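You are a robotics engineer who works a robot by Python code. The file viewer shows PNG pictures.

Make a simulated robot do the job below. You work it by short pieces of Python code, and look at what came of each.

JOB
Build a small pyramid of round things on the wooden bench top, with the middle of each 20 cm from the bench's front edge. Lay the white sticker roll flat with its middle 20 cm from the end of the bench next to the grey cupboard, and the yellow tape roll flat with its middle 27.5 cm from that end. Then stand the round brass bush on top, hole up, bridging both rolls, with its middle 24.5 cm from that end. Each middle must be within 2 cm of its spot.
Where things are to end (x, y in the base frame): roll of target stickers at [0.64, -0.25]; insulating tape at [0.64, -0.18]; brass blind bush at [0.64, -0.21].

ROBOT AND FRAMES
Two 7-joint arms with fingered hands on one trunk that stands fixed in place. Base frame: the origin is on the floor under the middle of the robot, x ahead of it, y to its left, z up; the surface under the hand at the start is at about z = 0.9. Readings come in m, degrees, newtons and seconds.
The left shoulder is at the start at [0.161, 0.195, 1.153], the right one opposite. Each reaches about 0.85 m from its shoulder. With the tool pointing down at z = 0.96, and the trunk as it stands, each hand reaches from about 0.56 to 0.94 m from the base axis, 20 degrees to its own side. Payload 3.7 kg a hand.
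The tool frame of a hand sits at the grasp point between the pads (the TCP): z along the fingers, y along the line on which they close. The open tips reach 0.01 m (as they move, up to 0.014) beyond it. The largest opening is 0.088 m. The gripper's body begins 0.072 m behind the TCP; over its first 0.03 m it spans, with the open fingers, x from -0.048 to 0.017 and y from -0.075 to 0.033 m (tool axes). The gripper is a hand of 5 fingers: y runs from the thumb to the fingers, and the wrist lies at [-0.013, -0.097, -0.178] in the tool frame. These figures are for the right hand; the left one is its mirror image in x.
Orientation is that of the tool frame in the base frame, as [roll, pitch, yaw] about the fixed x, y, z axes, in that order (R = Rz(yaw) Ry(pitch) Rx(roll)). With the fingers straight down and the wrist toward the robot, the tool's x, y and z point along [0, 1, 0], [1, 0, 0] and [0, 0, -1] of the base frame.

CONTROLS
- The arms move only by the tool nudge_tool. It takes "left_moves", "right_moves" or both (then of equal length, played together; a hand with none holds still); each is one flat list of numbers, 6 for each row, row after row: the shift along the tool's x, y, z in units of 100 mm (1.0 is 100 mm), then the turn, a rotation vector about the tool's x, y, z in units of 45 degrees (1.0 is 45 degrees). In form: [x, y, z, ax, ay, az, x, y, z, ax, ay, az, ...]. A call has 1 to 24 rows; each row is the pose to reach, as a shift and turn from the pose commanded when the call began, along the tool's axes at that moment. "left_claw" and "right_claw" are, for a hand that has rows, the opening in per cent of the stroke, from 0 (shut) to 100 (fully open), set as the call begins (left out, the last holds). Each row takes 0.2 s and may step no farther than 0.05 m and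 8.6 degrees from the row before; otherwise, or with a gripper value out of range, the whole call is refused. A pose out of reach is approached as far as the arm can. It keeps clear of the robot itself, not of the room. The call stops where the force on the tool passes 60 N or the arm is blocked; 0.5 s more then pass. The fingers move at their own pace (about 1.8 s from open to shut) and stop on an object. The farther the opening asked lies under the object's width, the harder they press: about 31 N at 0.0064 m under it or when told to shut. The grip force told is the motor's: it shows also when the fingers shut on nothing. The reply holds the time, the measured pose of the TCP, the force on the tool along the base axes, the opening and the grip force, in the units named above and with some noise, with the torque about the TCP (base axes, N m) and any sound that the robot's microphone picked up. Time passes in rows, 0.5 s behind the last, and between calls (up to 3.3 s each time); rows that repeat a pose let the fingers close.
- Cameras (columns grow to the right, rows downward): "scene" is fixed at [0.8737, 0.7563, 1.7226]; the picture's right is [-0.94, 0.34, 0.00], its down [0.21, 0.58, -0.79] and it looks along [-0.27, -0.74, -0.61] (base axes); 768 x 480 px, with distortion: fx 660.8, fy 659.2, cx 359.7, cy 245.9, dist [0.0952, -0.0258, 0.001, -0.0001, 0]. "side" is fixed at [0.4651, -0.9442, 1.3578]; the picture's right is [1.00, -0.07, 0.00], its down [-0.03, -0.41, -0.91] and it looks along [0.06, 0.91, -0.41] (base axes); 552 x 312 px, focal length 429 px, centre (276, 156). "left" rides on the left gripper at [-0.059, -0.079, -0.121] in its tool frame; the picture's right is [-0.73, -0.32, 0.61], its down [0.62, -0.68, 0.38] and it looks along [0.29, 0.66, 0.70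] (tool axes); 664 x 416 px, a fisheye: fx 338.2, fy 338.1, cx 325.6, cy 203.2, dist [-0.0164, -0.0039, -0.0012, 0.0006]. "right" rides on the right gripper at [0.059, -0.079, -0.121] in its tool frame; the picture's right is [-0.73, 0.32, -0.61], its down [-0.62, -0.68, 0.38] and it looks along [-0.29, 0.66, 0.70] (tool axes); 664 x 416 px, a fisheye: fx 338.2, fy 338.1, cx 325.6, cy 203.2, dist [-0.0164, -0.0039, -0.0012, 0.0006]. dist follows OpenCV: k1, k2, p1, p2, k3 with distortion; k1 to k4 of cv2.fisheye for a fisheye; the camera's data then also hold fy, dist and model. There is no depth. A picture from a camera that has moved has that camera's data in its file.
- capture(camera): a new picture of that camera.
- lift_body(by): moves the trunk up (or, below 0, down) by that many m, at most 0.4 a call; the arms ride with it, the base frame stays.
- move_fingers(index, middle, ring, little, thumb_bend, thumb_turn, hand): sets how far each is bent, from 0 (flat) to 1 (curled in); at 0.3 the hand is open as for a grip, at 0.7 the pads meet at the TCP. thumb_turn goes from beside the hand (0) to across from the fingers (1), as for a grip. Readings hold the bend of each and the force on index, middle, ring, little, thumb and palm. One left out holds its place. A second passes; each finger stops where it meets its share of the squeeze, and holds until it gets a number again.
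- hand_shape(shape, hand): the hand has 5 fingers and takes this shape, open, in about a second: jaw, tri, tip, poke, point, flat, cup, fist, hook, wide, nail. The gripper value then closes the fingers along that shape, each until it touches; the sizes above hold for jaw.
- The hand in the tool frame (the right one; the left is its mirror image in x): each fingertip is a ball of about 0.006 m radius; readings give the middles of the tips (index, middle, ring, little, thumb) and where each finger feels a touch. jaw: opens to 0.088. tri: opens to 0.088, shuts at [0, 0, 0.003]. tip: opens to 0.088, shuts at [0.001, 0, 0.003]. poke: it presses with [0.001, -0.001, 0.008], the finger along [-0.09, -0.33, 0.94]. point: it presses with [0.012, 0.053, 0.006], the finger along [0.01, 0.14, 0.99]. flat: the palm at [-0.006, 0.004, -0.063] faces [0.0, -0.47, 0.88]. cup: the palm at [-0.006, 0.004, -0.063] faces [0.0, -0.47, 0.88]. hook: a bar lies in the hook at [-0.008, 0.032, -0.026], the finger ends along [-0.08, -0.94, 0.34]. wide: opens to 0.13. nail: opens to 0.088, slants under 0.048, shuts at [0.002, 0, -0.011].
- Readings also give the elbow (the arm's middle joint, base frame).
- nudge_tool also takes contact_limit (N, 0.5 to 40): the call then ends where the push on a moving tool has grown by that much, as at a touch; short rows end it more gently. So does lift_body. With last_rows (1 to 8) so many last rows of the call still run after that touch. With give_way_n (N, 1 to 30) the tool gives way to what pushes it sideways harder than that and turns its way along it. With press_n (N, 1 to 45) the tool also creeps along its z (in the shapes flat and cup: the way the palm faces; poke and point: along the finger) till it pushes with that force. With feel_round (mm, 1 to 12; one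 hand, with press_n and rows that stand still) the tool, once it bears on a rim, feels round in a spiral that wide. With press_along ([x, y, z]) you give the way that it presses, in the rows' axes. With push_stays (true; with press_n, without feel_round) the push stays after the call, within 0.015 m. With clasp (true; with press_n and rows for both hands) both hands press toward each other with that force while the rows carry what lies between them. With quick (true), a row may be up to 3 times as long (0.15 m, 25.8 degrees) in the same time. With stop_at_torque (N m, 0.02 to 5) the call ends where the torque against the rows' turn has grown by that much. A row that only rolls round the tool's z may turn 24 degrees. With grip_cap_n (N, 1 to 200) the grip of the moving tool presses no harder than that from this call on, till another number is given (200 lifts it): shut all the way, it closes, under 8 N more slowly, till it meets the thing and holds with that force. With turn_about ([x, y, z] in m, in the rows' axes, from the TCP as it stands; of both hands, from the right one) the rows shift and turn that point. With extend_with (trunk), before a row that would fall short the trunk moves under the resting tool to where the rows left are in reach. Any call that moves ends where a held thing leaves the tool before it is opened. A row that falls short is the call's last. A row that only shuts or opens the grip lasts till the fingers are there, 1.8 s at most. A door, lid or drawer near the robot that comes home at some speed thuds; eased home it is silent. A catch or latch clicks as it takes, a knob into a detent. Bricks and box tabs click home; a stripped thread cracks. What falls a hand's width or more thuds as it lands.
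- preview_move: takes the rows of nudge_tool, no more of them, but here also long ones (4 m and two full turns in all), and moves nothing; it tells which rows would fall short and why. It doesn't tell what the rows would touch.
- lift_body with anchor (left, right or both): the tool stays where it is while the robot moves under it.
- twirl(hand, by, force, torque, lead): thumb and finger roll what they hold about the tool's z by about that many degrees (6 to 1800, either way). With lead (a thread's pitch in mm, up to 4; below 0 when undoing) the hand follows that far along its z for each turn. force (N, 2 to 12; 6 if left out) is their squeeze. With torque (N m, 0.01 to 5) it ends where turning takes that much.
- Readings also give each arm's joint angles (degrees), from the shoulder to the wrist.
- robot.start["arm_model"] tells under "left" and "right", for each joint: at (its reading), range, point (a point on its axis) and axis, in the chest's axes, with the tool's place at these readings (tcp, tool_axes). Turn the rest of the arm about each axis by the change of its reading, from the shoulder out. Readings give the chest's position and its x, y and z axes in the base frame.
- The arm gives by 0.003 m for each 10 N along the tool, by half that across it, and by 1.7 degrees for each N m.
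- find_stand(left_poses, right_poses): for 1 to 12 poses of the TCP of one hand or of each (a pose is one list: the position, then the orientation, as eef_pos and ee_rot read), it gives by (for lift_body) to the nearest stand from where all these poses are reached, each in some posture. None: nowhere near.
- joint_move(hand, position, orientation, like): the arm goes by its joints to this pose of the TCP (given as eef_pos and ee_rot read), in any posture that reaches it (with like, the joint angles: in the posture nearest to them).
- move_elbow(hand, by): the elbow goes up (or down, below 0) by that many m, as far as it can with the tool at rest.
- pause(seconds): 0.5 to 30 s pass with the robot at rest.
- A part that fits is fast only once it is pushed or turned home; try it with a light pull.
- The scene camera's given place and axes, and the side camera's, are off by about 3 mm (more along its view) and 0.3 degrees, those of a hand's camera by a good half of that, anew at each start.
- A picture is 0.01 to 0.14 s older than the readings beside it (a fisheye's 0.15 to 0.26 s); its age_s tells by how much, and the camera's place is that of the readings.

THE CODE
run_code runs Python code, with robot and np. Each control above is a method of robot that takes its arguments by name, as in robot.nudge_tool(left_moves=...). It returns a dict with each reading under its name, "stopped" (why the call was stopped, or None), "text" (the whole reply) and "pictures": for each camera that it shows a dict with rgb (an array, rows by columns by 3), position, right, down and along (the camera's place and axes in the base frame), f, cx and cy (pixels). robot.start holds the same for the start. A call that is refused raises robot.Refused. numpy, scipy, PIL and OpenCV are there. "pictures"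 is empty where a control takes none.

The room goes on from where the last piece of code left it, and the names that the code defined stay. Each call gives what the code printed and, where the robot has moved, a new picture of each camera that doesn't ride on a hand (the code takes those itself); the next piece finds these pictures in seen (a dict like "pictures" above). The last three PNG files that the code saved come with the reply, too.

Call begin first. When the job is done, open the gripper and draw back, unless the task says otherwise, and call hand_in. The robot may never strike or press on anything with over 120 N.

Request:
begin()

```text
The code runs in /workdir/runs/start0.
t: 0.0
left_eef_pos: [0.5326, 0.0928, 1.1394]
left_ee_rot: [179.9, 0.0, 90.0]
left_force: [-0.7, 0.3, 0.1]
left_ft_torque: [-0.03, -0.03, 0.02]
left_grip_width: 0.0875
left_grip_force: 0.1
left_shape: jaw
left_bend: [0.3, 0.3, 0.3, 0.3, 0.3, 0.97]
left_finger forces: [0.1, 0.1, 0.0, 0.0, 0.0, 0.0]
left_fingertips: [[-0.0051, 0.0493, 0.0021], [0.0092, 0.0498, 0.0023], [0.0234, 0.0503, -0.0001], [0.0358, 0.0479, -0.0163], [0.0002, -0.0498, 0.001]]
left_joint angles: [111.5, 37.0, -54.9, 128.5, 71.8, -115.2, 78.2]
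left_elbow: [0.4432, 0.3765, 1.1658]
right_eef_pos: [0.4959, -0.3337, 1.1743]
right_ee_rot: [179.8, 0.1, 89.9]
right_force: [-0.3, 0.0, -0.1]
right_ft_torque: [0.04, 0.0, -0.02]
right_grip_width: 0.0877
right_grip_force: 0.1
right_shape: jaw
right_bend: [0.3, 0.3, 0.3, 0.3, 0.3, 0.97]
right_finger forces: [0.0, 0.0, 0.0, 0.0, 0.1, 0.0]
right_fingertips: [[0.0049, 0.0492, 0.0013], [-0.0084, 0.0497, 0.0023], [-0.0234, 0.0499, 0.0003], [-0.0362, 0.0486, -0.0165], [0.0006, -0.0503, 0.001]]
right_joint angles: [31.5, 100.4, 25.6, 125.9, 96.1, -82.7, 40.2]
right_elbow: [0.1739, -0.5155, 1.228]
trunk travel left (down, up): [-0.175, 0.24]
chest position: [0.1416, 0.0006, 1.161]
chest axes: [[0.9275, 0.0, -0.3737], [0.0, 1.0, 0.0], [0.3737, 0.0, 0.9275]]
at 0 s; pictures: scene, side
```

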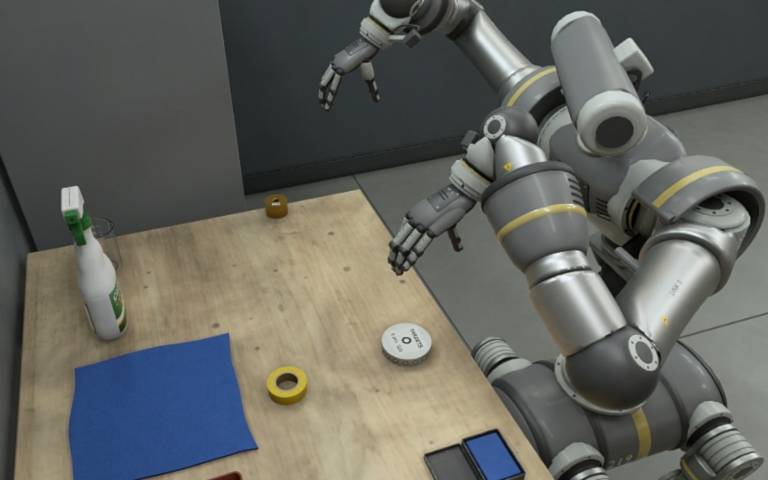

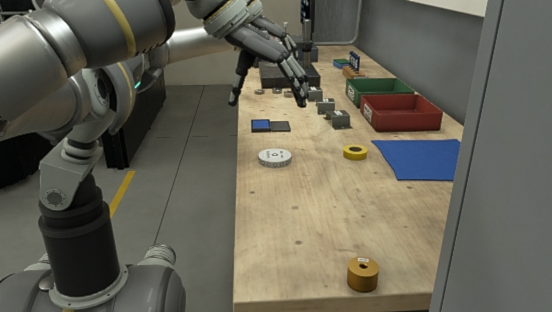

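```python
import cv2, json
from PIL import Image
print(robot.start.keys())
for k,v in robot.start['pictures'].items():
    print(k,{a:(b if a!='rgb' else b.shape) for a,b in v.items()})
print(robot.start['arm_model'])
P={}
for c in ['scene','side','left','right']:
    r=robot.capture(camera=c)
    P[c]=r['pictures'][c]
    print(c,{a:(b if a!='rgb' else b.shape) for a,b in P[c].items()})
def save(name,img,s=1,crop=None):
    if crop is not None:
        x0,y0,x1,y1=crop; img=img[y0:y1,x0:x1]
    if s!=1: img=cv2.resize(img,None,fx=s,fy=s,interpolation=cv2.INTER_CUBIC)
    Image.fromarray(img).save(name)
save('a.png',P['scene']['rgb'],2)
save('b.png',P['left']['rgb'],2)
save('c.png',P['right']['rgb'],2)
```

```text
dict_keys(['stopped', 'text', 't', 'left_eef_pos', 'left_ee_rot', 'left_force', 'left_ft_torque', 'left_grip_width', 'left_grip_force', 'left_shape', 'left_bend', 'left_finger forces', 'left_fingertips', 'left_joint angles', 'left_elbow', 'right_eef_pos', 'right_ee_rot', 'right_force', 'right_ft_torque', 'right_grip_width', 'right_grip_force', 'right_shape', 'right_bend', 'right_finger forces', 'right_fingertips', 'right_joint angles', 'right_elbow', 'trunk travel left (down, up)', 'chest position', 'chest axes', 'pictures', 'arm_model'])
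scene {'position': array([0.8737, 0.7563, 1.7226]), 'right': array([-0.9396,  0.3424,  0.    ]), 'down': array([ 0.2098,  0.5756, -0.7904]), 'along': array([-0.2706, -0.7426, -0.6127]), 'f': 660.8, 'cx': 359.7, 'cy': 245.9, 'fy': 659.2, 'dist': array([ 0.0952, -0.0258,  0.001 , -0.0001,  0.    ]), 'model': 'radial', 'age_s': 0.118, 'rgb': (480, 768, 3)}
right {'position': array([ 0.4157, -0.274 ,  1.2968]), 'right': array([ 0.3207, -0.7272,  0.6069]), 'down': array([-0.6815, -0.6221, -0.3853]), 'along': array([ 0.6578, -0.2901, -0.6951]), 'f': 338.2, 'cx': 325.6, 'cy': 203.2, 'fy': 338.1, 'dist': array([-0.0164, -0.0039, -0.0012,  0.0006]), 'model': 'fisheye', 'age_s': 0.216, 'rgb': (416, 664, 3)}
left {'position': array([0.4559, 0.0344, 1.2592]), 'right': array([-0.322 , -0.7256, -0.6082]), 'down': array([-0.682 ,  0.6233, -0.3824]), 'along': array([ 0.6566,  0.2917, -0.6956]), 'f': 338.2, 'cx': 325.6, 'cy': 203.2, 'fy': 338.1, 'dist': array([-0.0164, -0.0039, -0.0012,  0.0006]), 'model': 'fisheye', 'age_s': 0.163, 'rgb': (416, 664, 3)}
side {'position': array([ 0.4651, -0.9442,  1.3578]), 'right': array([ 0.9978, -0.0662,  0.    ]), 'down': array([-0.027 , -0.4074, -0.9129]), 'along': array([ 0.0605,  0.9108, -0.4083]), 'f': 428.6, 'cx': 276.0, 'cy': 156.0, 'age_s': 0.11, 'rgb': (312, 552, 3)}
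{'left': {'at': [111.45, 37.04, -54.87, 128.5, 71.81, -115.17, 78.17], 'range': [[-66.0, 170.0], [-23.0, 147.0], [-147.0, 147.0], [2.0, 144.0], [-164.0, 164.0], [-115.0, 115.0], [-172.0, 172.0]], 'point': [[0.02, 0.125, 0.0], [0.02, 0.195, 0.0], [0.0942, 0.2551, 0.0292], [0.2747, 0.3759, 0.1186], [0.2704, 0.2907, 0.1761], [0.2143, 0.1057, 0.2551], [0.2614, 0.1057, 0.2267]], 'axis': [[0.0, -1.0, 0.0], [-0.3658, 0.0, 0.9307], [-0.7429, -0.6023, -0.292], [0.6217, -0.4594, -0.6344], [0.2684, 0.8859, -0.3784], [-0.505, -0.2051, -0.8384], [-0.8566, -0.0001, 0.5159]], 'slides': [False, False, False, False, False, False, False], 'tcp': [0.3706, 0.0931, 0.1263], 'tool_axes': [[-0.0001, 1.0, -0.0001], [0.9276, 0.0001, 0.3736], [0.3736, 0.0, -0.9276]]}, 'right': {'at': [31.5, 100.42, 25.55, 125.87, 96.07, -82.71, 40.24], 'range': [[-66.0, 170.0], [-23.0, 147.0], [-147.0, 147.0], [2.0, 144.0], [-164.0, 164.0], [-115.0, 115.0], [-172.0, 172.0]], 'point': [[0.02, -0.125, 0.0], [0.02, -0.195, 0.0], [0.0106, -0.2932, 0.0154], [0.005, -0.52, 0.0763], [0.0614, -0.4797, 0.1522], [0.1656, -0.3461, 0.2743], [0.2128, -0.3461, 0.2461]], 'axis': [[0.0, -1.0, 0.0], [-0.8526, 0.0, -0.5225], [-0.0945, -0.9835, 0.1541], [-0.8314, 0.1631, 0.5312], [0.4991, 0.6395, 0.5848], [0.3309, -0.7643, 0.5535], [0.8577, -0.0009, -0.5141]], 'slides': [False, False, False, False, False, False, False], 'tcp': [0.3222, -0.3336, 0.1459], 'tool_axes': [[0.0016, 1.0, 0.0009], [0.9268, -0.0018, 0.3757], [0.3757, 0.0002, -0.9268]]}}
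scene {'position': array([0.8737, 0.7563, 1.7226]), 'right': array([-0.9396,  0.3424,  0.    ]), 'down': array([ 0.2098,  0.5756, -0.7904]), 'along': array([-0.2706, -0.7426, -0.6127]), 'f': 660.8, 'cx': 359.7, 'cy': 245.9, 'fy': 659.2, 'dist': array([ 0.0952, -0.0258,  0.001 , -0.0001,  0.    ]), 'model': 'radial', 'age_s': 0.118, 'rgb': (480, 768, 3)}
side {'position': array([ 0.4651, -0.9442,  1.3578]), 'right': array([ 0.9978, -0.0662,  0.    ]), 'down': array([-0.027 , -0.4074, -0.9129]), 'along': array([ 0.0605,  0.9108, -0.4083]), 'f': 428.6, 'cx': 276.0, 'cy': 156.0, 'age_s': 0.11, 'rgb': (312, 552, 3)}
left {'position': array([0.4559, 0.0344, 1.2592]), 'right': array([-0.322 , -0.7256, -0.6082]), 'down': array([-0.682 ,  0.6233, -0.3824]), 'along': array([ 0.6566,  0.2917, -0.6956]), 'f': 338.2, 'cx': 325.6, 'cy': 203.2, 'fy': 338.1, 'dist': array([-0.0164, -0.0039, -0.0012,  0.0006]), 'model': 'fisheye', 'age_s': 0.163, 'rgb': (416, 664, 3)}
right {'position': array([ 0.4157, -0.274 ,  1.2968]), 'right': array([ 0.3207, -0.7272,  0.6069]), 'down': array([-0.6815, -0.6221, -0.3853]), 'along': array([ 0.6578, -0.2901, -0.6951]), 'f': 338.2, 'cx': 325.6, 'cy': 203.2, 'fy': 338.1, 'dist': array([-0.0164, -0.0039, -0.0012,  0.0006]), 'model': 'fisheye', 'age_s': 0.216, 'rgb': (416, 664, 3)}
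at 0 s; pictures: a.png, b.png, c.png
```

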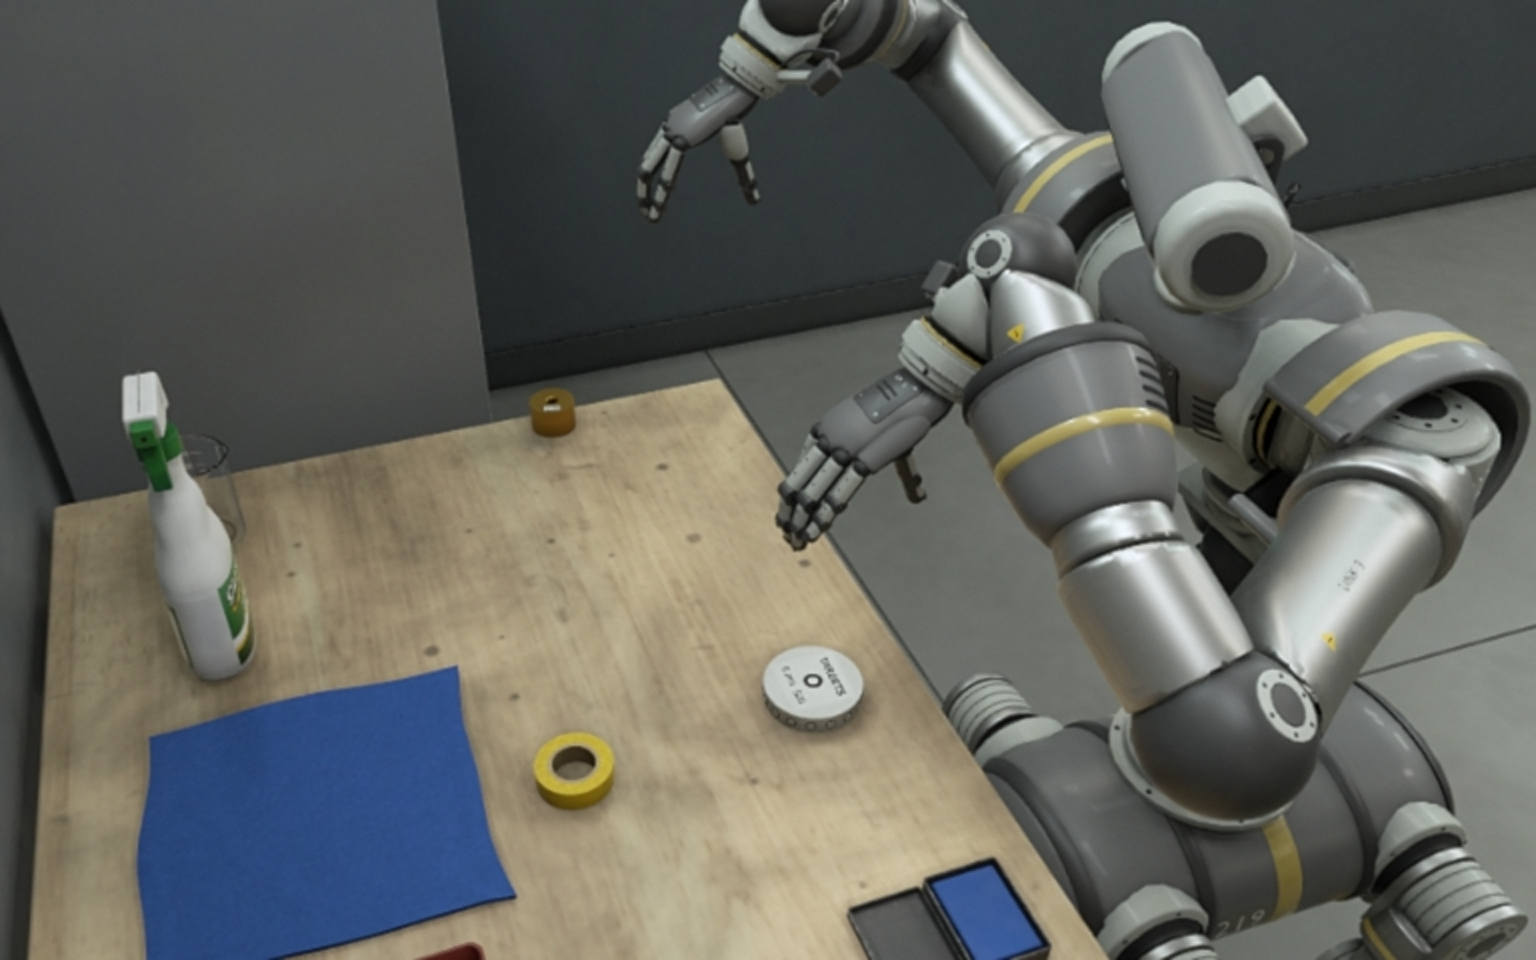

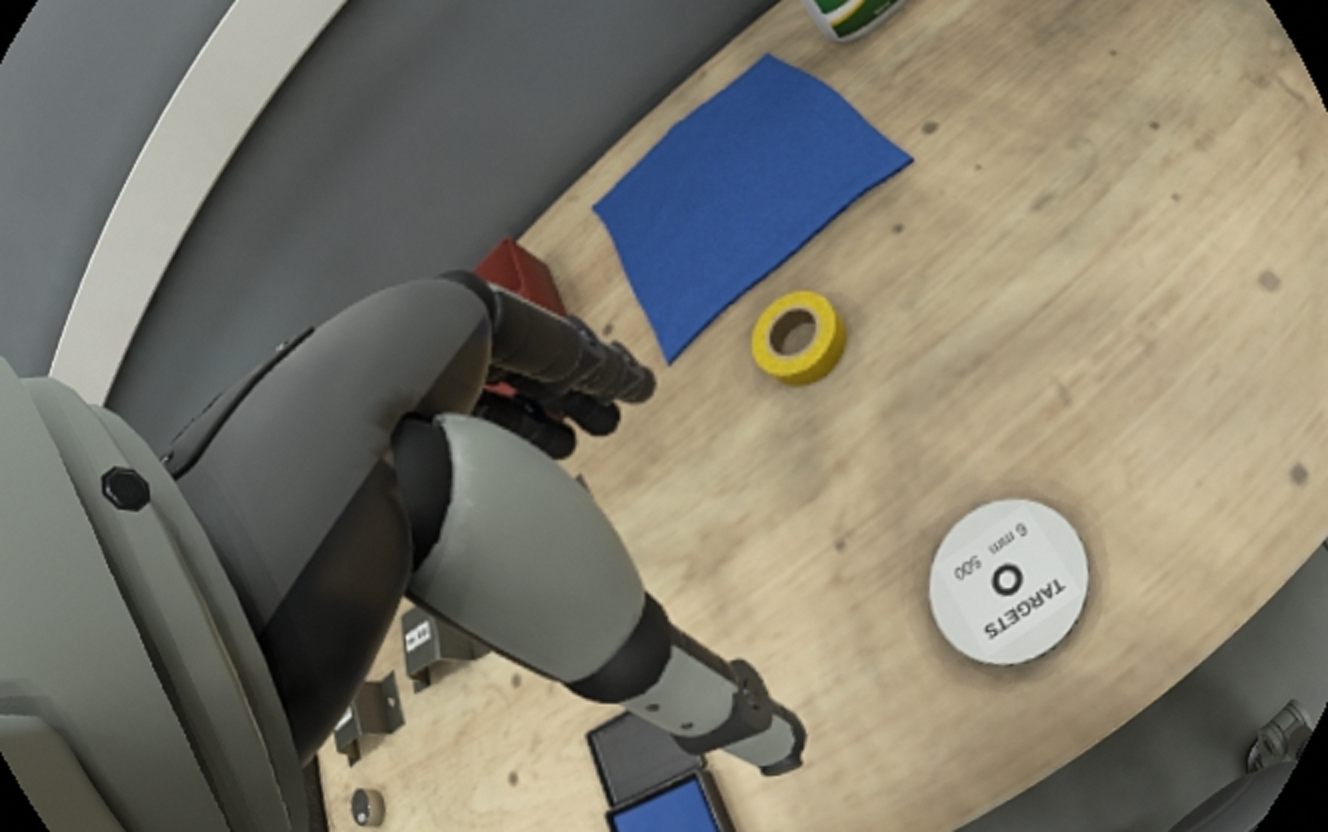

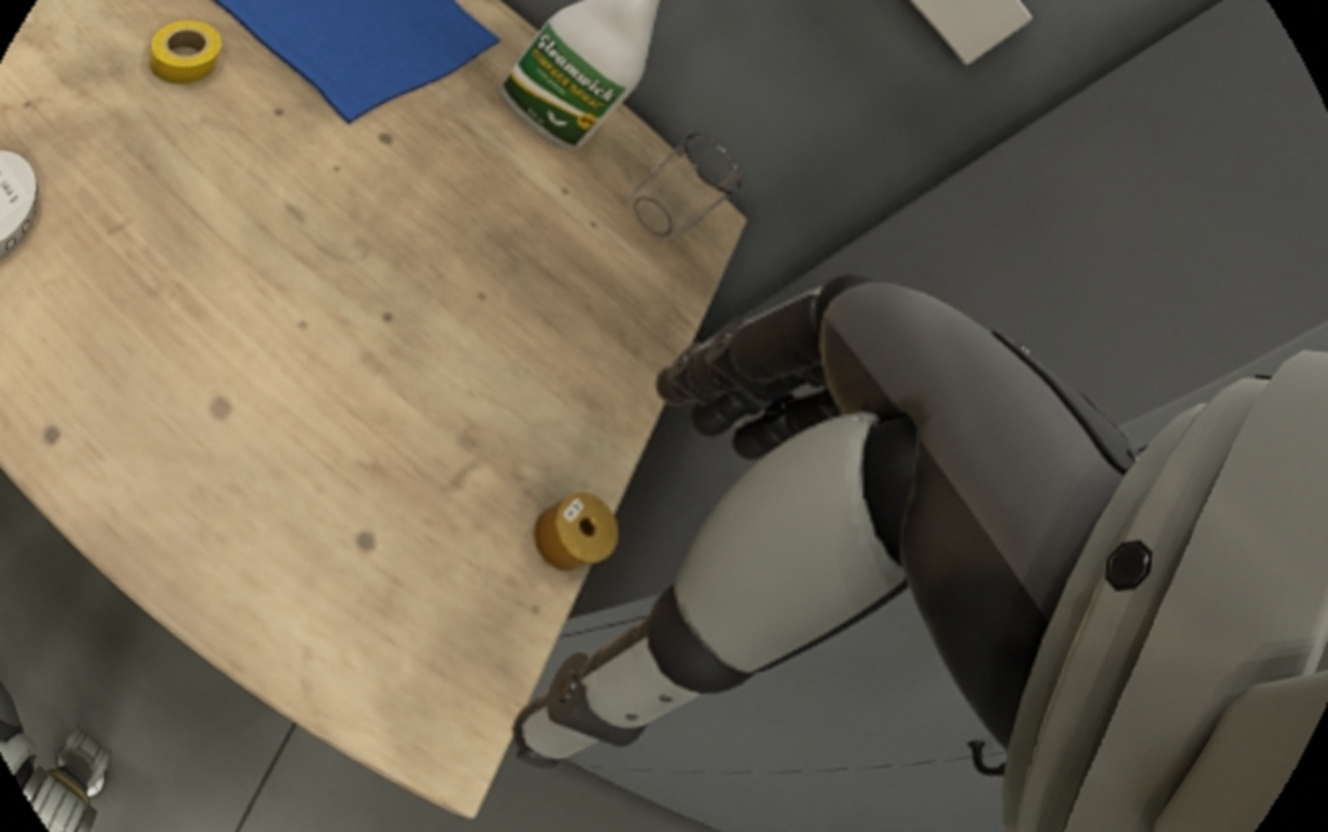

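```python
from scipy.spatial.transform import Rotation as Rot
from scipy.optimize import least_squares
def camR(c): return np.stack([c['right'],c['down'],c['along']],1)
def K(c): return np.array([[c['f'],0,c['cx']],[0,c.get('fy',c['f']),c['cy']],[0,0,1.]])
def ray(c,u,v):
    p=np.array([[[u,v]]],float)
    m=c.get('model')
    if m=='fisheye': n=cv2.fisheye.undistortPoints(p,K(c),np.array(c['dist'],float))
    elif m=='radial': n=cv2.undistortPoints(p,K(c),np.array(c['dist'],float))
    else: n=cv2.undistortPoints(p,K(c),np.zeros(5))
    d=camR(c)@np.array([n[0,0,0],n[0,0,1],1.]); return d/np.linalg.norm(d)
def proj(c,X):
    X=np.atleast_2d(np.array(X,float))
    Y=(X-c['position'])@camR(c)
    m=c.get('model')
    if m=='fisheye':
        r=np.hypot(Y[:,0],Y[:,1]); th=np.arctan2(r,Y[:,2]); k=c['dist']
        td=th*(1+k[0]*th**2+k[1]*th**4+k[2]*th**6+k[3]*th**8)
        s=td/np.maximum(r,1e-12)
        return np.stack([c['f']*Y[:,0]*s+c['cx'],c['fy']*Y[:,1]*s+c['cy']],1)
    d=np.array(c['dist'],float) if m=='radial' else np.zeros(5)
    return cv2.projectPoints(Y.reshape(-1,1,3),np.zeros(3),np.zeros(3),K(c),d)[0].reshape(-1,2)
def onz(c,u,v,z):
    d=ray(c,u,v); t=(z-c['position'][2])/d[2]; return c['position']+t*d
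def tri(obs):
    A=np.zeros((3,3)); b=np.zeros(3)
    for c,u,v in obs:
        d=ray(c,u,v); M=np.eye(3)-np.outer(d,d); A+=M; b+=M@c['position']
    X=np.linalg.solve(A,b)
    return X,[np.round(proj(c,X)[0]-[u,v],1) for c,u,v in obs]
np.set_printoptions(precision=4,suppress=True)
S,D,L,R_=P['scene'],P['side'],P['left'],P['right']
h=lambda x:(x+.5)/2-.5
print('white',tri([(S,h(813),h(681)),(L,h(1007),h(579)),(D,274.5,154.5)]))
print('yellow',tri([(S,h(574),h(762)),(L,h(793),h(332)),(R_,h(186),h(42)),(D,355,149)]))
print('bush',tri([(S,h(552),h(400)),(R_,h(587),h(526)),(D,363,266)]))
print('corner',tri([(S,h(719),h(379)),(R_,h(476),h(818)),(D,233,304)]))
print('corner2',tri([(S,h(56),h(507)),(R_,h(747),h(220))]))
print('knot',tri([(S,h(694),h(538)),(R_,h(220),h(407)),(L,h(1268),h(280))]))
print('knot',tri([(S,h(804),h(563)),(R_,h(51),h(434)),(L,h(1299),h(474))]))
print('knot',tri([(S,h(431),h(651)),(R_,h(385),h(138)),(L,h(930),h(128))]))
save('a.png',S['rgb'],6,(240,170,460,420))
save('b.png',D['rgb'],5,(220,120,440,312))
save('c.png',R_['rgb'],8,(240,220,340,310))
```

```text
white (array([0.531 , 0.0471, 0.9165]), [array([ 0.5, -1.1]), array([0.1, 3. ]), array([1.6, 0.4])])
yellow (array([0.7428, 0.0648, 0.9192]), [array([ 0.4, -1.5]), array([0. , 1.8]), array([-1.3,  0.5]), array([1.8, 0. ])])
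bush (array([ 0.6371, -0.4188,  0.9317]), [array([ 0.1, -0.7]), array([-1.8,  0.7]), array([1.5, 0.1])])
corner (array([ 0.436 , -0.4497,  0.8959]), [array([-0.3, -0.8]), array([-2.3,  0.9]), array([1.5, 0.6])])
corner2 (array([ 1.1317, -0.4467,  0.8994]), [array([-0.7, -0.9]), array([-0.9,  0.3])])
knot (array([ 0.5593, -0.1856,  0.8985]), [array([-0.9, -0.8]), array([-0.6,  0.5]), array([-0.4,  1.4])])
knot (array([ 0.4718, -0.1145,  0.8978]), [array([-0.4, -0.6]), array([-0. ,  0.8]), array([-1.1,  0.9])])
knot (array([ 0.8263, -0.1175,  0.8992]), [array([-0.7, -0.9]), array([-0.4,  0.4]), array([-0.3,  0.9])])
at 0 s; pictures: a.png, b.png, c.png
```

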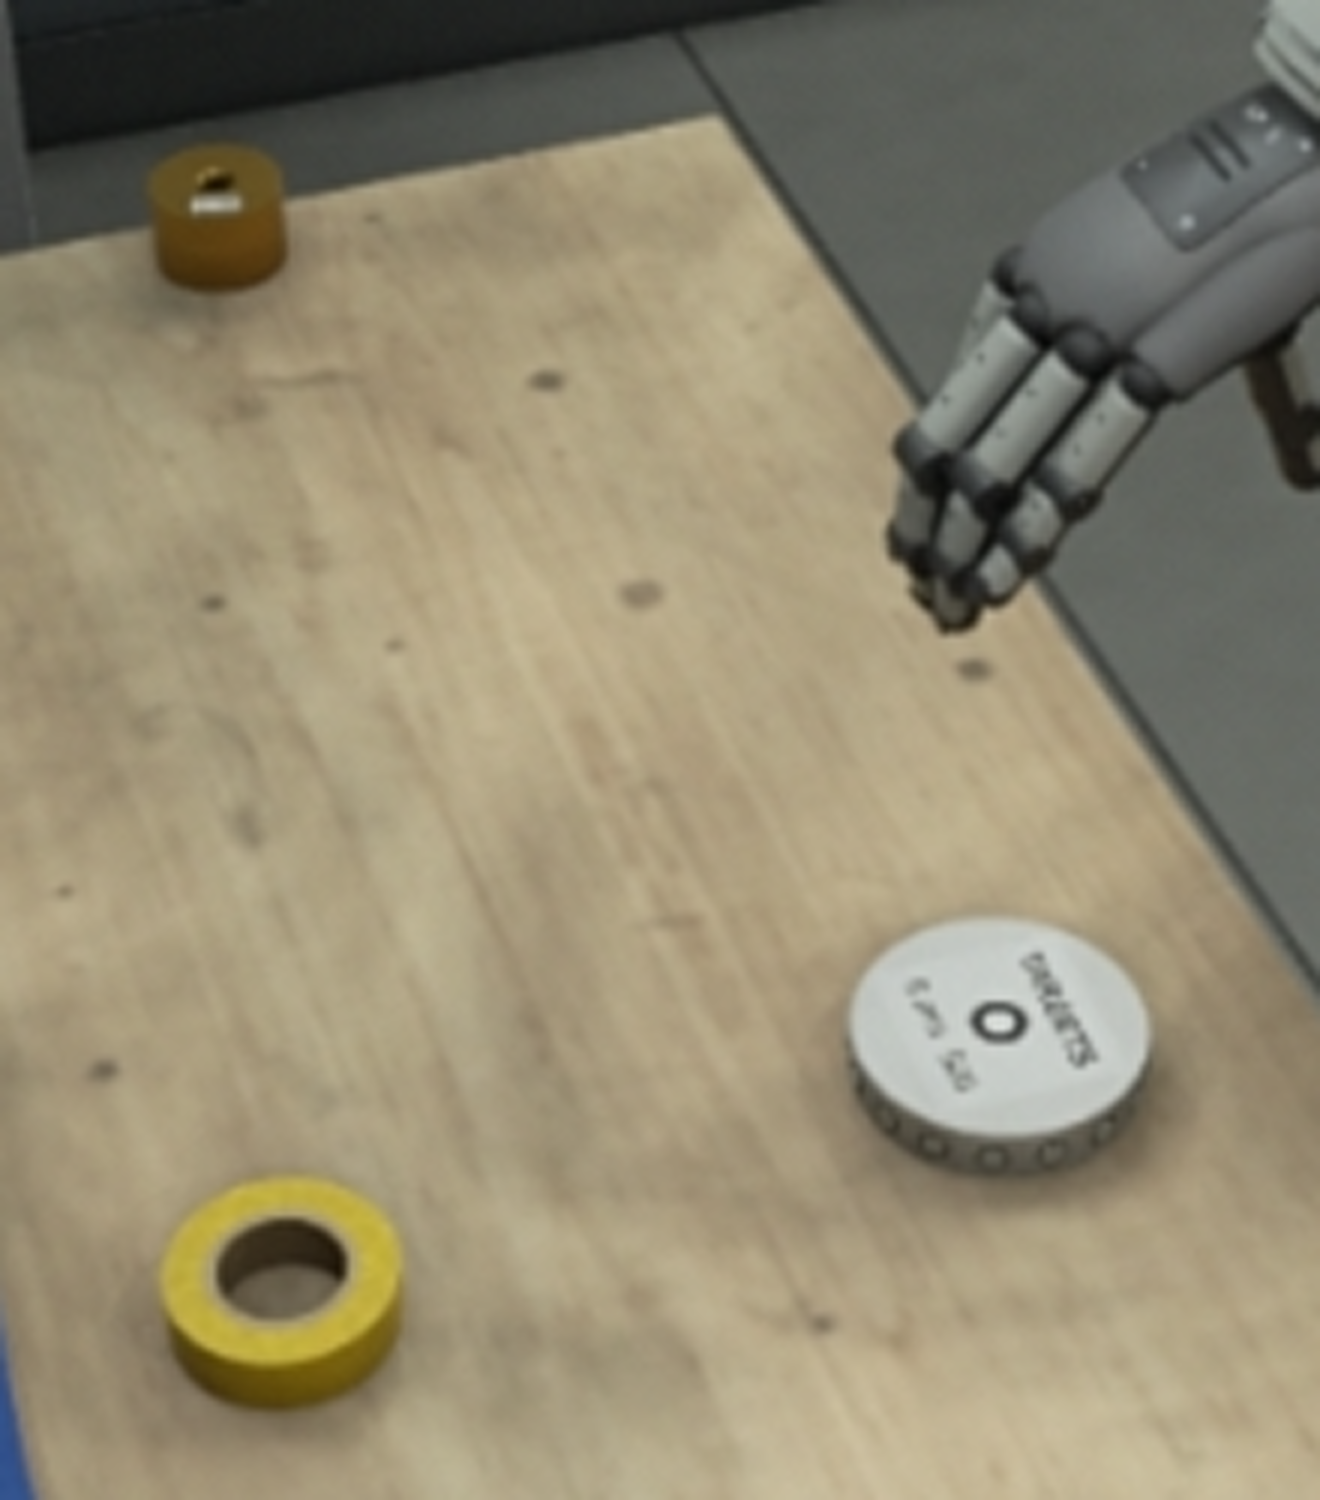

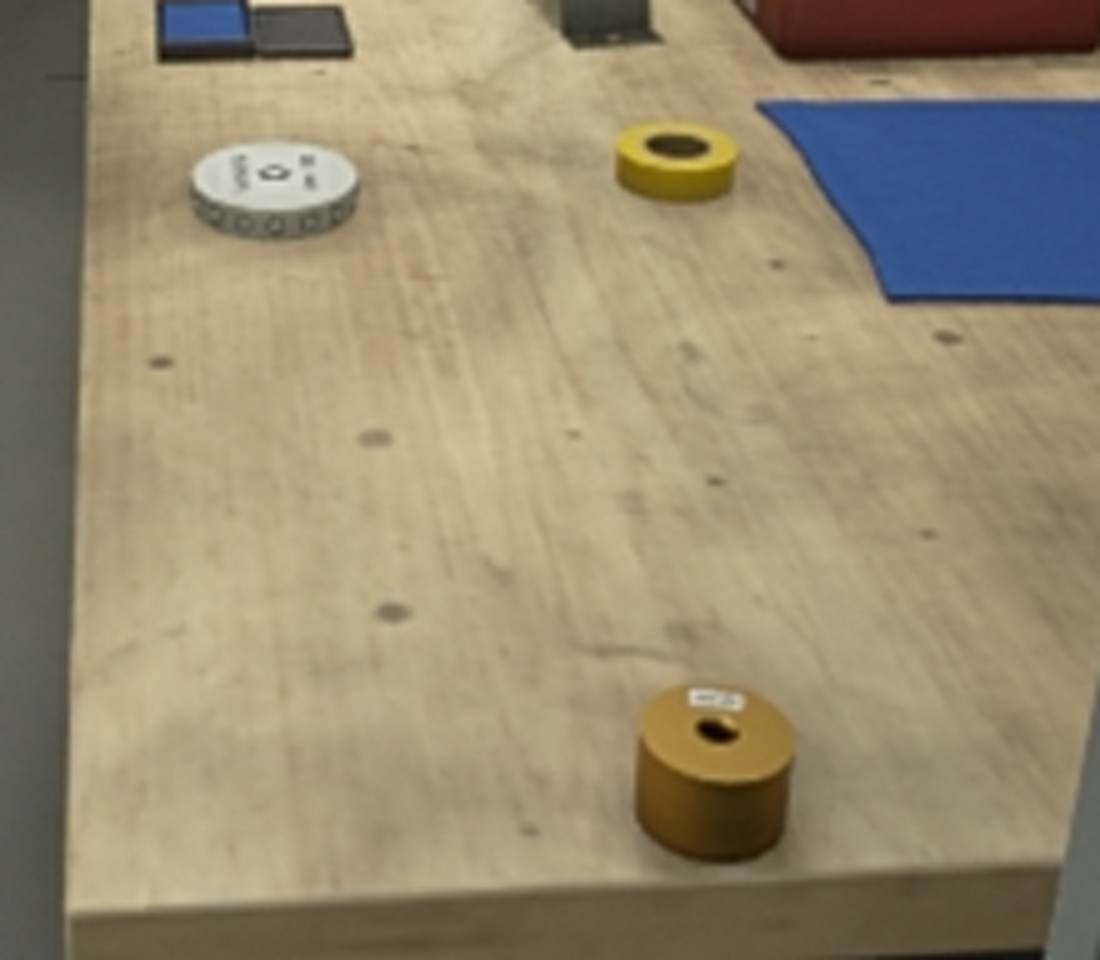

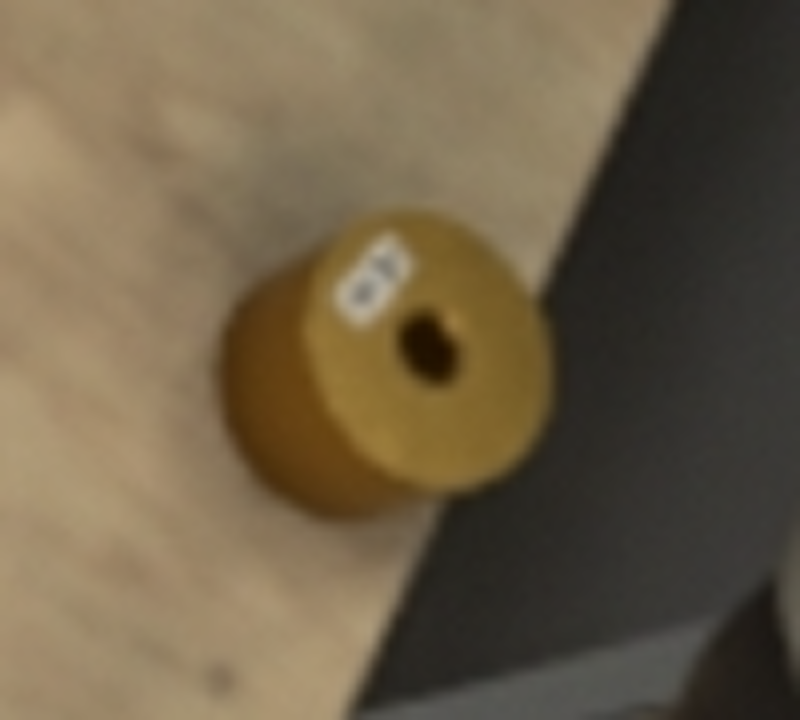

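```python
from scipy.ndimage import map_coordinates, gaussian_filter
def circ(x,y,z,r,n=72):
    a=np.linspace(0,2*np.pi,n,endpoint=False)
    return np.stack([x+r*np.cos(a),y+r*np.sin(a),np.full(n,z)],1),a
def overlay(c,cyls,s=6,pad=25,name=None,extra=None):
    pts=[]
    for x,y,z0,z1,r in cyls:
        for z in (z0,z1): pts.append(proj(c,circ(x,y,z,r)[0]))
    al=np.concatenate(pts); H,W=c['rgb'].shape[:2]
    x0,y0=np.maximum(al.min(0)-pad,0).astype(int); x1,y1=np.minimum(al.max(0)+pad,[W,H]).astype(int)
    im=cv2.resize(c['rgb'][y0:y1,x0:x1],None,fx=s,fy=s,interpolation=cv2.INTER_CUBIC)
    for i,p in enumerate(pts):
        for q in p:
            cv2.circle(im,(int((q[0]-x0+.5)*s),int((q[1]-y0+.5)*s)),1,(255,0,0) if i%2 else (0,255,255),-1)
    if extra is not None:
        for q in proj(c,extra): cv2.circle(im,(int((q[0]-x0+.5)*s),int((q[1]-y0+.5)*s)),4,(0,255,0),1)
    if name: Image.fromarray(im).save(name)
    return im
def tile(ims,name,H=480):
    ims=[cv2.resize(i,(int(i.shape[1]*H/i.shape[0]),H)) for i in ims]
    Image.fromarray(np.concatenate(ims,1)).save(name)
def edgescore(c,G,x,y,z0,z1,r):
    sc=0
    for z,full in ((z1,True),(z0,False)):
        X,a=circ(x,y,z,r)
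        if not full:
            v=c['position'][:2]-[x,y]; v=v/np.linalg.norm(v)
            m=(np.cos(a)*v[0]+np.sin(a)*v[1])>0.25
        else: m=np.ones(len(a),bool)
        p=proj(c,X); t=np.roll(p,-1,0)-np.roll(p,1,0); n=np.stack([t[:,1],-t[:,0]],1); n/=np.linalg.norm(n,axis=1)[:,None]
        g=0
        for ch in range(3):
            gx=map_coordinates(G[0][...,ch],[p[:,1],p[:,0]],order=1); gy=map_coordinates(G[1][...,ch],[p[:,1],p[:,0]],order=1)
            g=g+(gx*n[:,0]+gy*n[:,1])**2
        sc+=np.sum(np.sqrt(np.sqrt(g))[m])
    return sc
def grads(c,sig=0.8):
    I=c['rgb'].astype(float)
    return gaussian_filter(I,(sig,sig,0),order=(0,1,0)),gaussian_filter(I,(sig,sig,0),order=(1,0,0))
from scipy.optimize import minimize
def fitcyl(c,x,y,z0,hh,r,free=(0,1,2,3)):
    p=np.array([x,y,hh,r],float); free=list(free)
    for sig in (2.0,1.2,0.7):
        G=grads(c,sig)
        def f(q):
            pp=p.copy(); pp[free]+=q*1e-3
            return -edgescore(c,G,pp[0],pp[1],z0,z0+pp[2],pp[3])
        n=len(free)
        o=minimize(f,np.zeros(n),method='Nelder-Mead',options=dict(initial_simplex=np.vstack([np.zeros(n),np.eye(n)*1.0]),xatol=.02,fatol=.01))
        p[free]+=o.x*1e-3
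    return p
ZT=0.899
init={'white':(0.531,0.047,0.017,0.04),'yellow':(0.743,0.065,0.019,0.03),'bush':(0.637,-0.419,0.032,0.024)}
for (k,v),nm in zip(init.items(),'abc'):
    ims=[]
    for cn in {'white':['scene','side','left'],'yellow':['scene','side','left','right'],'bush':['scene','side','right']}[k]:
        p=fitcyl(P[cn],v[0],v[1],ZT,v[2],v[3]); print(k,cn,p)
        ims.append(overlay(P[cn],[(p[0],p[1],ZT,ZT+p[2],p[3])],pad=10))
    tile(ims,nm+'.png',400)
```

```text
white scene [0.5332 0.0492 0.0174 0.0416]
white side [0.5271 0.0506 0.0171 0.042 ]
white left [0.5371 0.0462 0.0003 0.044 ]
yellow scene [0.7444 0.0668 0.0188 0.0309]
yellow side [0.736  0.0596 0.0191 0.0226]
yellow left [0.7467 0.0638 0.0192 0.0312]
yellow right [0.7459 0.0644 0.0192 0.031 ]
bush scene [ 0.6387 -0.416   0.0339  0.0228]
bush side [ 0.6351 -0.4175  0.0315  0.0231]
bush right [ 0.6404 -0.4217  0.0315  0.0241]
at 0 s; pictures: a.png, b.png, c.png
```

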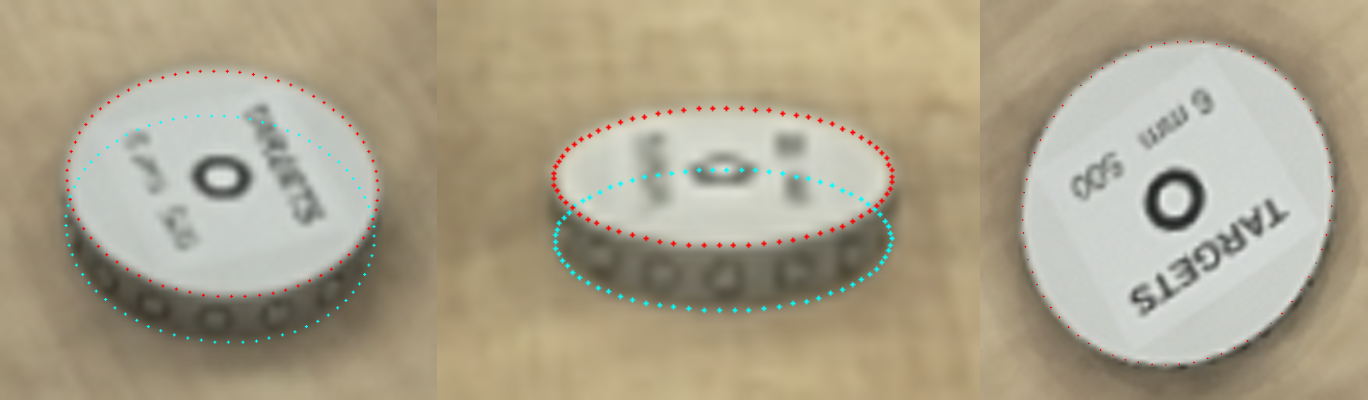

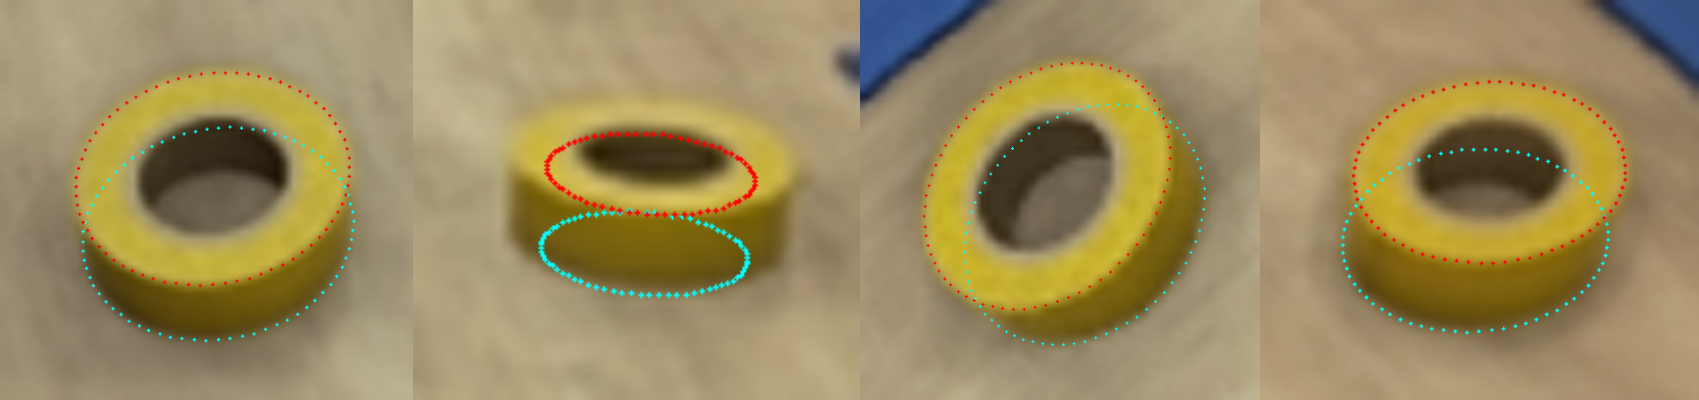

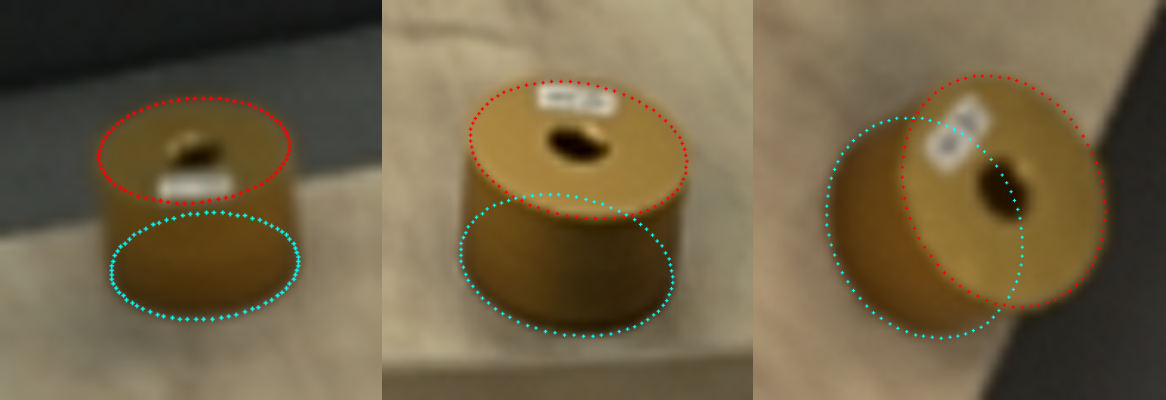

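```python
st=robot.start
def RM(rpy): return Rot.from_euler('xyz',rpy,degrees=True)
def pose(hand,s=None):
    s=s or st
    return np.array(s[hand+'_eef_pos'],float),RM(s[hand+'_ee_rot'])
def rows_to(p0,R0,p1,R1,step=0.03,astep=6,hold=0,n=None):
    dp=R0.inv().apply(np.array(p1)-p0); rv=np.degrees((R0.inv()*R1).as_rotvec())
    n=n or max(1,int(np.ceil(np.linalg.norm(dp)/step)),int(np.ceil(np.linalg.norm(rv)/astep)))
    rows=[list(dp*(i/n)*10)+list(rv*(i/n)/45) for i in range(1,n+1)]
    rows+= [rows[-1]]*hold
    return rows
def flat(r): return [float(x) for row in r for x in row]
def prev(hand,pts):
    p0,R0=pose(hand); rows=[]
    for p,rpy in pts: rows+=rows_to(p0,R0,p,RM(rpy),n=1)
    r=robot.preview_move(**{hand+'_moves':flat(rows)}); print(r['text'])
for yaw in (90,60,45):
    print('--',yaw)
    prev('left',[([0.534,0.047,1.0],[180,0,yaw]),([0.534,0.047,0.91],[180,0,yaw]),([0.534,0.047,0.97],[180,0,yaw]),([0.64,-0.25,0.97],[180,0,yaw]),([0.64,-0.25,0.91],[180,0,yaw]),([0.64,-0.25,1.0],[180,0,yaw]),([0.745,0.065,1.0],[180,0,yaw]),([0.745,0.065,0.91],[180,0,yaw])])
prev('right',[([0.638,-0.419,1.0],[180,0,90]),([0.638,-0.419,0.915],[180,0,90]),([0.638,-0.419,1.0],[180,0,90]),([0.64,-0.21,1.0],[180,0,90]),([0.64,-0.21,0.93],[180,0,90])])
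# cupboard front edge
for z in (0.9,1.0,1.1,1.2): print(z,onz(S,h(490),h(418),z),onz(D,431,311,z))
d1=ray(S,h(490),h(418)); d2=ray(S,h(438),h(2))
for y in (-0.46,-0.5,-0.55): print([S['position']+d*(y-S['position'][1])/d[1] for d in (d1,d2)],[D['position']+d*(y-D['position'][1])/d[1] for d in (ray(D,429,311),ray(D,489,1))])
```

```text
-- 90
every row is in reach
left fingertips at the last pose, as now bent (base frame): [[0.794, 0.06, 0.907], [0.795, 0.074, 0.906], [0.795, 0.088, 0.909], [0.793, 0.101, 0.925], [0.695, 0.065, 0.908]]
-- 60
every row is in reach
left fingertips at the last pose, as now bent (base frame): [[0.785, 0.036, 0.907], [0.793, 0.048, 0.906], [0.8, 0.06, 0.909], [0.805, 0.072, 0.925], [0.702, 0.09, 0.908]]
-- 45
every row is in reach
left fingertips at the last pose, as now bent (base frame): [[0.776, 0.027, 0.907], [0.787, 0.036, 0.906], [0.797, 0.046, 0.909], [0.804, 0.057, 0.925], [0.71, 0.101, 0.908]]
every row is in reach
right fingertips at the last pose, as now bent (base frame): [[0.688, -0.204, 0.929], [0.689, -0.218, 0.928], [0.689, -0.232, 0.931], [0.687, -0.245, 0.947], [0.589, -0.209, 0.93]]
0.9 [ 0.7008 -0.4515  0.9   ] [ 0.7203 -0.4857  0.9   ]
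1.0 [ 0.7218 -0.3046  1.    ] [ 0.6645 -0.5859  1.    ]
1.1 [ 0.7428 -0.1578  1.1   ] [ 0.6088 -0.686   1.1   ]
1.2 [ 0.7639 -0.011   1.2   ] [ 0.5531 -0.7862  1.2   ]
[array([ 0.6996, -0.46  ,  0.8942]), array([ 0.6956, -0.46  ,  1.3394])] [array([ 0.7314, -0.46  ,  0.8745]), array([ 0.7325, -0.46  ,  1.3209])]
[array([ 0.6938, -0.5   ,  0.8669]), array([ 0.6898, -0.5   ,  1.3268])] [array([ 0.7094, -0.5   ,  0.9144]), array([ 0.7104, -0.5   ,  1.3239])]
[array([ 0.6867, -0.55  ,  0.8329]), array([ 0.6825, -0.55  ,  1.311 ])] [array([ 0.6819, -0.55  ,  0.9643]), array([ 0.6828, -0.55  ,  1.3277])]
at 0 s; pictures: scene, side
```

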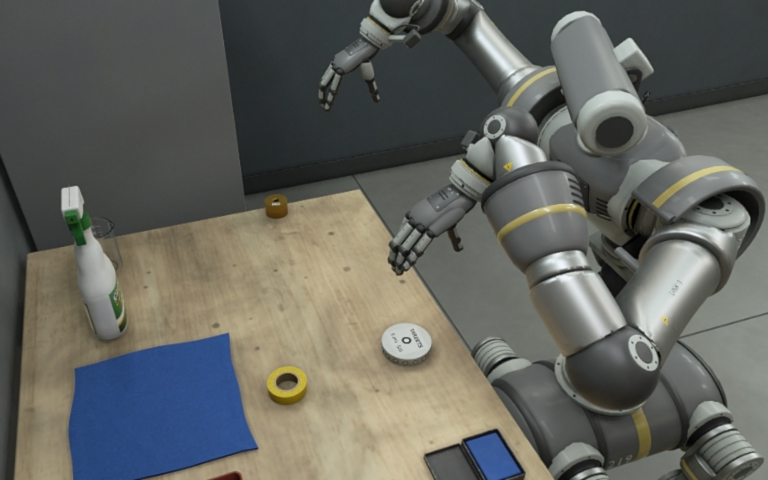

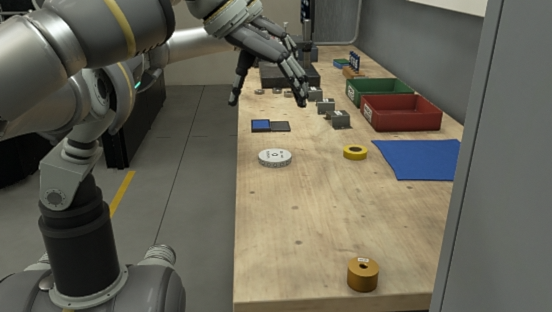

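```python
def brief(hand,r):
    print(hand,'t',r['t'],'stop',r['stopped'],'pos',np.array(r[hand+'_eef_pos']),'rot',r[hand+'_ee_rot'],'F',r[hand+'_force'],'w',r[hand+'_grip_width'],'gf',r[hand+'_grip_force'],'ff',r[hand+'_finger forces'])
    for ln in r['text'].split('\n'):
        if any(w in ln.lower() for w in ('sound','heard','short','thud','click','touch')): print('   >>',ln)
def do(r):
    global st
    if 'left_eef_pos' in r: st=r
    return r
def go(hand,p,rpy=None,claw=None,step=0.03,astep=6,hold=0,quiet=False,**kw):
    p0,R0=pose(hand)
    R1=R0 if rpy is None else (rpy if isinstance(rpy,Rot) else RM(rpy))
    rows=rows_to(p0,R0,p,R1,step,astep,hold)
    assert len(rows)<=24,len(rows)
    a={hand+'_moves':flat(rows)}
    if claw is not None: a[hand+'_claw']=claw
    r=do(robot.nudge_tool(**a,**kw))
    if not quiet: brief(hand,r)
    return r
def claw(hand,v,n=1,**kw):
    r=do(robot.nudge_tool(**{hand+'_moves':[0.]*6*n,hand+'_claw':v},**kw)); brief(hand,r); return r
def cap(c): return robot.capture(camera=c)['pictures'][c]
DOWN=[180,0,90]
go('right',[0.49,-0.46,1.18],DOWN)
go('left',[0.534,0.049,1.0],DOWN)
r=do(robot.hand_shape(shape='wide',hand='left')); print(r['text'])
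for v in (85,75,65,55,45):
    r=claw('left',v); print(np.array(r['left_fingertips']))
r=claw('left',85)
```

```text
right t 1.5 stop None pos [ 0.4886 -0.4604  1.1801] rot [179.7, 0.0, 90.0] F [-0.1, 0.3, 1.2] w 0.0877 gf 0.1 ff [0.1, 0.0, 0.0, 0.1, 0.0, 0.0]
left t 3.0 stop None pos [0.534  0.0508 0.9987] rot [179.9, 0.0, 90.0] F [0.6, -0.3, 0.1] w 0.0875 gf 0.0 ff [0.0, 0.0, 0.0, 0.1, 0.0, 0.0]
t: 3.9
left_eef_pos: [0.534, 0.0508, 0.9986]
left_ee_rot: [179.9, 0.0, 90.0]
left_force: [-0.2, -0.3, 0.5]
left_ft_torque: [0.06, 0.02, 0.03]
left_grip_width: 0.1268
left_grip_force: 0.0
left_shape: wide
left_bend: [0.14, 0.17, 0.15, 0.05, 0.0, 1.0]
left_finger forces: [0.1, 0.0, 0.1, 0.0, 0.0, 0.1]
left_fingertips: [[-0.0048, 0.0692, -0.0102], [0.0091, 0.069, -0.0099], [0.0227, 0.0681, -0.0108], [0.037, 0.0624, -0.0279], [-0.0007, -0.0699, -0.0116]]
left_joint angles: [109.3, 36.8, -82.5, 133.8, 55.5, -98.8, 92.2]
left_elbow: [0.4454, 0.3744, 1.1456]
right_eef_pos: [0.4891, -0.4599, 1.1798]
right_ee_rot: [179.8, 0.1, 89.9]
right_force: [-0.7, 0.0, 0.4]
right_ft_torque: [0.01, 0.02, -0.01]
right_grip_width: 0.0877
right_grip_force: 0.0
right_shape: jaw
right_bend: [0.3, 0.3, 0.3, 0.3, 0.3, 0.97]
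right_finger forces: [0.0, 0.0, 0.1, 0.0, 0.0, 0.1]
right_fingertips: [[0.0049, 0.0492, 0.0013], [-0.0084, 0.0497, 0.0023], [-0.0234, 0.0499, 0.0003], [-0.0362, 0.0486, -0.0165], [0.0006, -0.0503, 0.001]]
right_joint angles: [39.4, 81.0, 30.7, 110.3, 85.6, -103.2, 16.0]
right_elbow: [0.1949, -0.5271, 1.1275]
trunk travel left (down, up): [-0.175, 0.24]
chest position: [0.1421, 0.0005, 1.1618]
chest axes: [[0.9282, 0.0, -0.372], [0.0, 1.0, 0.0], [0.372, 0.0, 0.9282]]
left t 5.2 stop None pos [0.534  0.0508 0.9987] rot [179.9, 0.0, 90.0] F [-0.1, 0.1, 0.2] w 0.1116 gf 0.0 ff [0.1, 0.0, 0.1, 0.1, 0.0, 0.1]
[[-0.0049  0.0603 -0.0041]
 [ 0.0089  0.0608 -0.0041]
 [ 0.023   0.0618 -0.007 ]
 [ 0.0364  0.0582 -0.0258]
 [-0.0002 -0.0608 -0.0045]]
left t 6.5 stop None pos [0.534  0.0508 0.9987] rot [179.9, 0.0, 90.0] F [-0.8, -0.2, -0.4] w 0.0956 gf 0.1 ff [0.0, 0.0, 0.0, 0.0, 0.0, 0.0]
[[-0.0055  0.0543 -0.0001]
 [ 0.0091  0.055   0.0007]
 [ 0.0235  0.0554 -0.0017]
 [ 0.0357  0.0526 -0.019 ]
 [-0.0003 -0.0541 -0.0006]]
left t 7.8 stop None pos [0.534  0.0508 0.9987] rot [179.9, 0.0, 90.0] F [-0.7, -0.9, -0.3] w 0.0872 gf 0.1 ff [0.1, 0.0, 0.0, 0.0, 0.0, 0.0]
[[-0.0053  0.0459  0.0024]
 [ 0.0089  0.0488  0.0032]
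 [ 0.0234  0.048   0.0002]
 [ 0.0352  0.047  -0.0146]
 [ 0.0003 -0.0494  0.0013]]
left t 9.2 stop None pos [0.534  0.0508 0.9987] rot [179.9, 0.0, 90.0] F [0.0, -0.3, -0.1] w 0.0737 gf 0.1 ff [0.0, 0.0, 0.0, 0.1, 0.0, 0.1]
[[-0.0041  0.0401  0.0052]
 [ 0.0094  0.0404  0.0038]
 [ 0.0234  0.0423 -0.0005]
 [ 0.0363  0.0416 -0.0123]
 [ 0.     -0.0421  0.0026]]
left t 10.4 stop None pos [0.534  0.0508 0.9987] rot [179.9, 0.0, 90.0] F [0.0, 0.0, -0.1] w 0.0595 gf 0.1 ff [0.0, 0.1, 0.1, 0.0, 0.1, 0.0]
[[-0.0043  0.0366  0.0032]
 [ 0.0088  0.0347  0.0038]
 [ 0.0228  0.0357 -0.0002]
 [ 0.0364  0.0365 -0.0104]
 [ 0.     -0.036   0.0023]]
left t 11.8 stop None pos [0.534  0.0508 0.9987] rot [179.9, 0.0, 90.0] F [1.1, 0.2, 0.3] w 0.1097 gf 0.2 ff [0.0, 0.0, 0.0, 0.1, 0.1, 0.0]
at 12 s; pictures: scene, side
```

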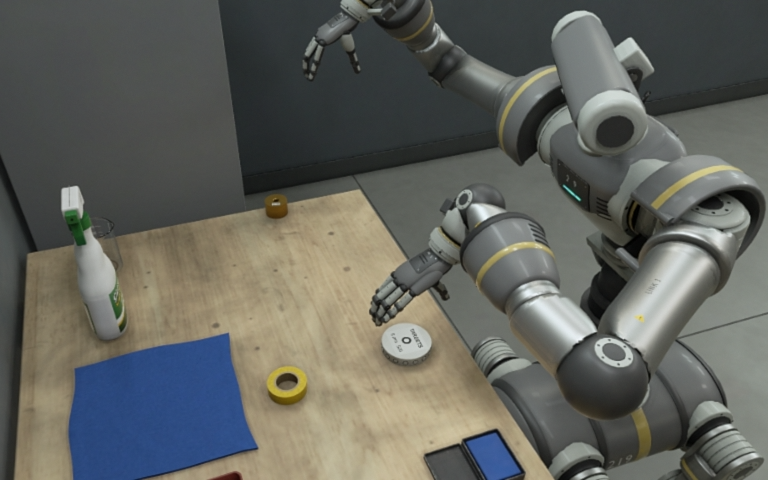

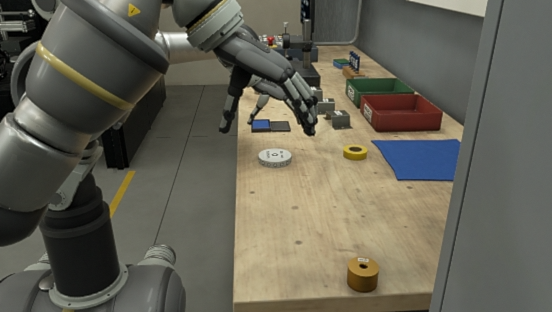

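```python
c=cap('left'); C1=c
p=fitcyl(c,0.534,0.048,ZT,0.0172,0.042,free=(0,1,3)); print(p)
overlay(c,[(p[0],p[1],ZT,ZT+p[2],p[3])],s=4,pad=40,name='b.png')
save('a.png',c['rgb'],2)
q=fitcyl(c,0.745,0.065,ZT,0.019,0.031); print(q)
overlay(c,[(q[0],q[1],ZT,ZT+q[2],q[3])],s=6,pad=20,name='c.png')
```

```text
[0.5316 0.0455 0.0172 0.0421]
[0.7454 0.0633 0.0192 0.0309]
at 12 s; pictures: b.png, a.png, c.png
```

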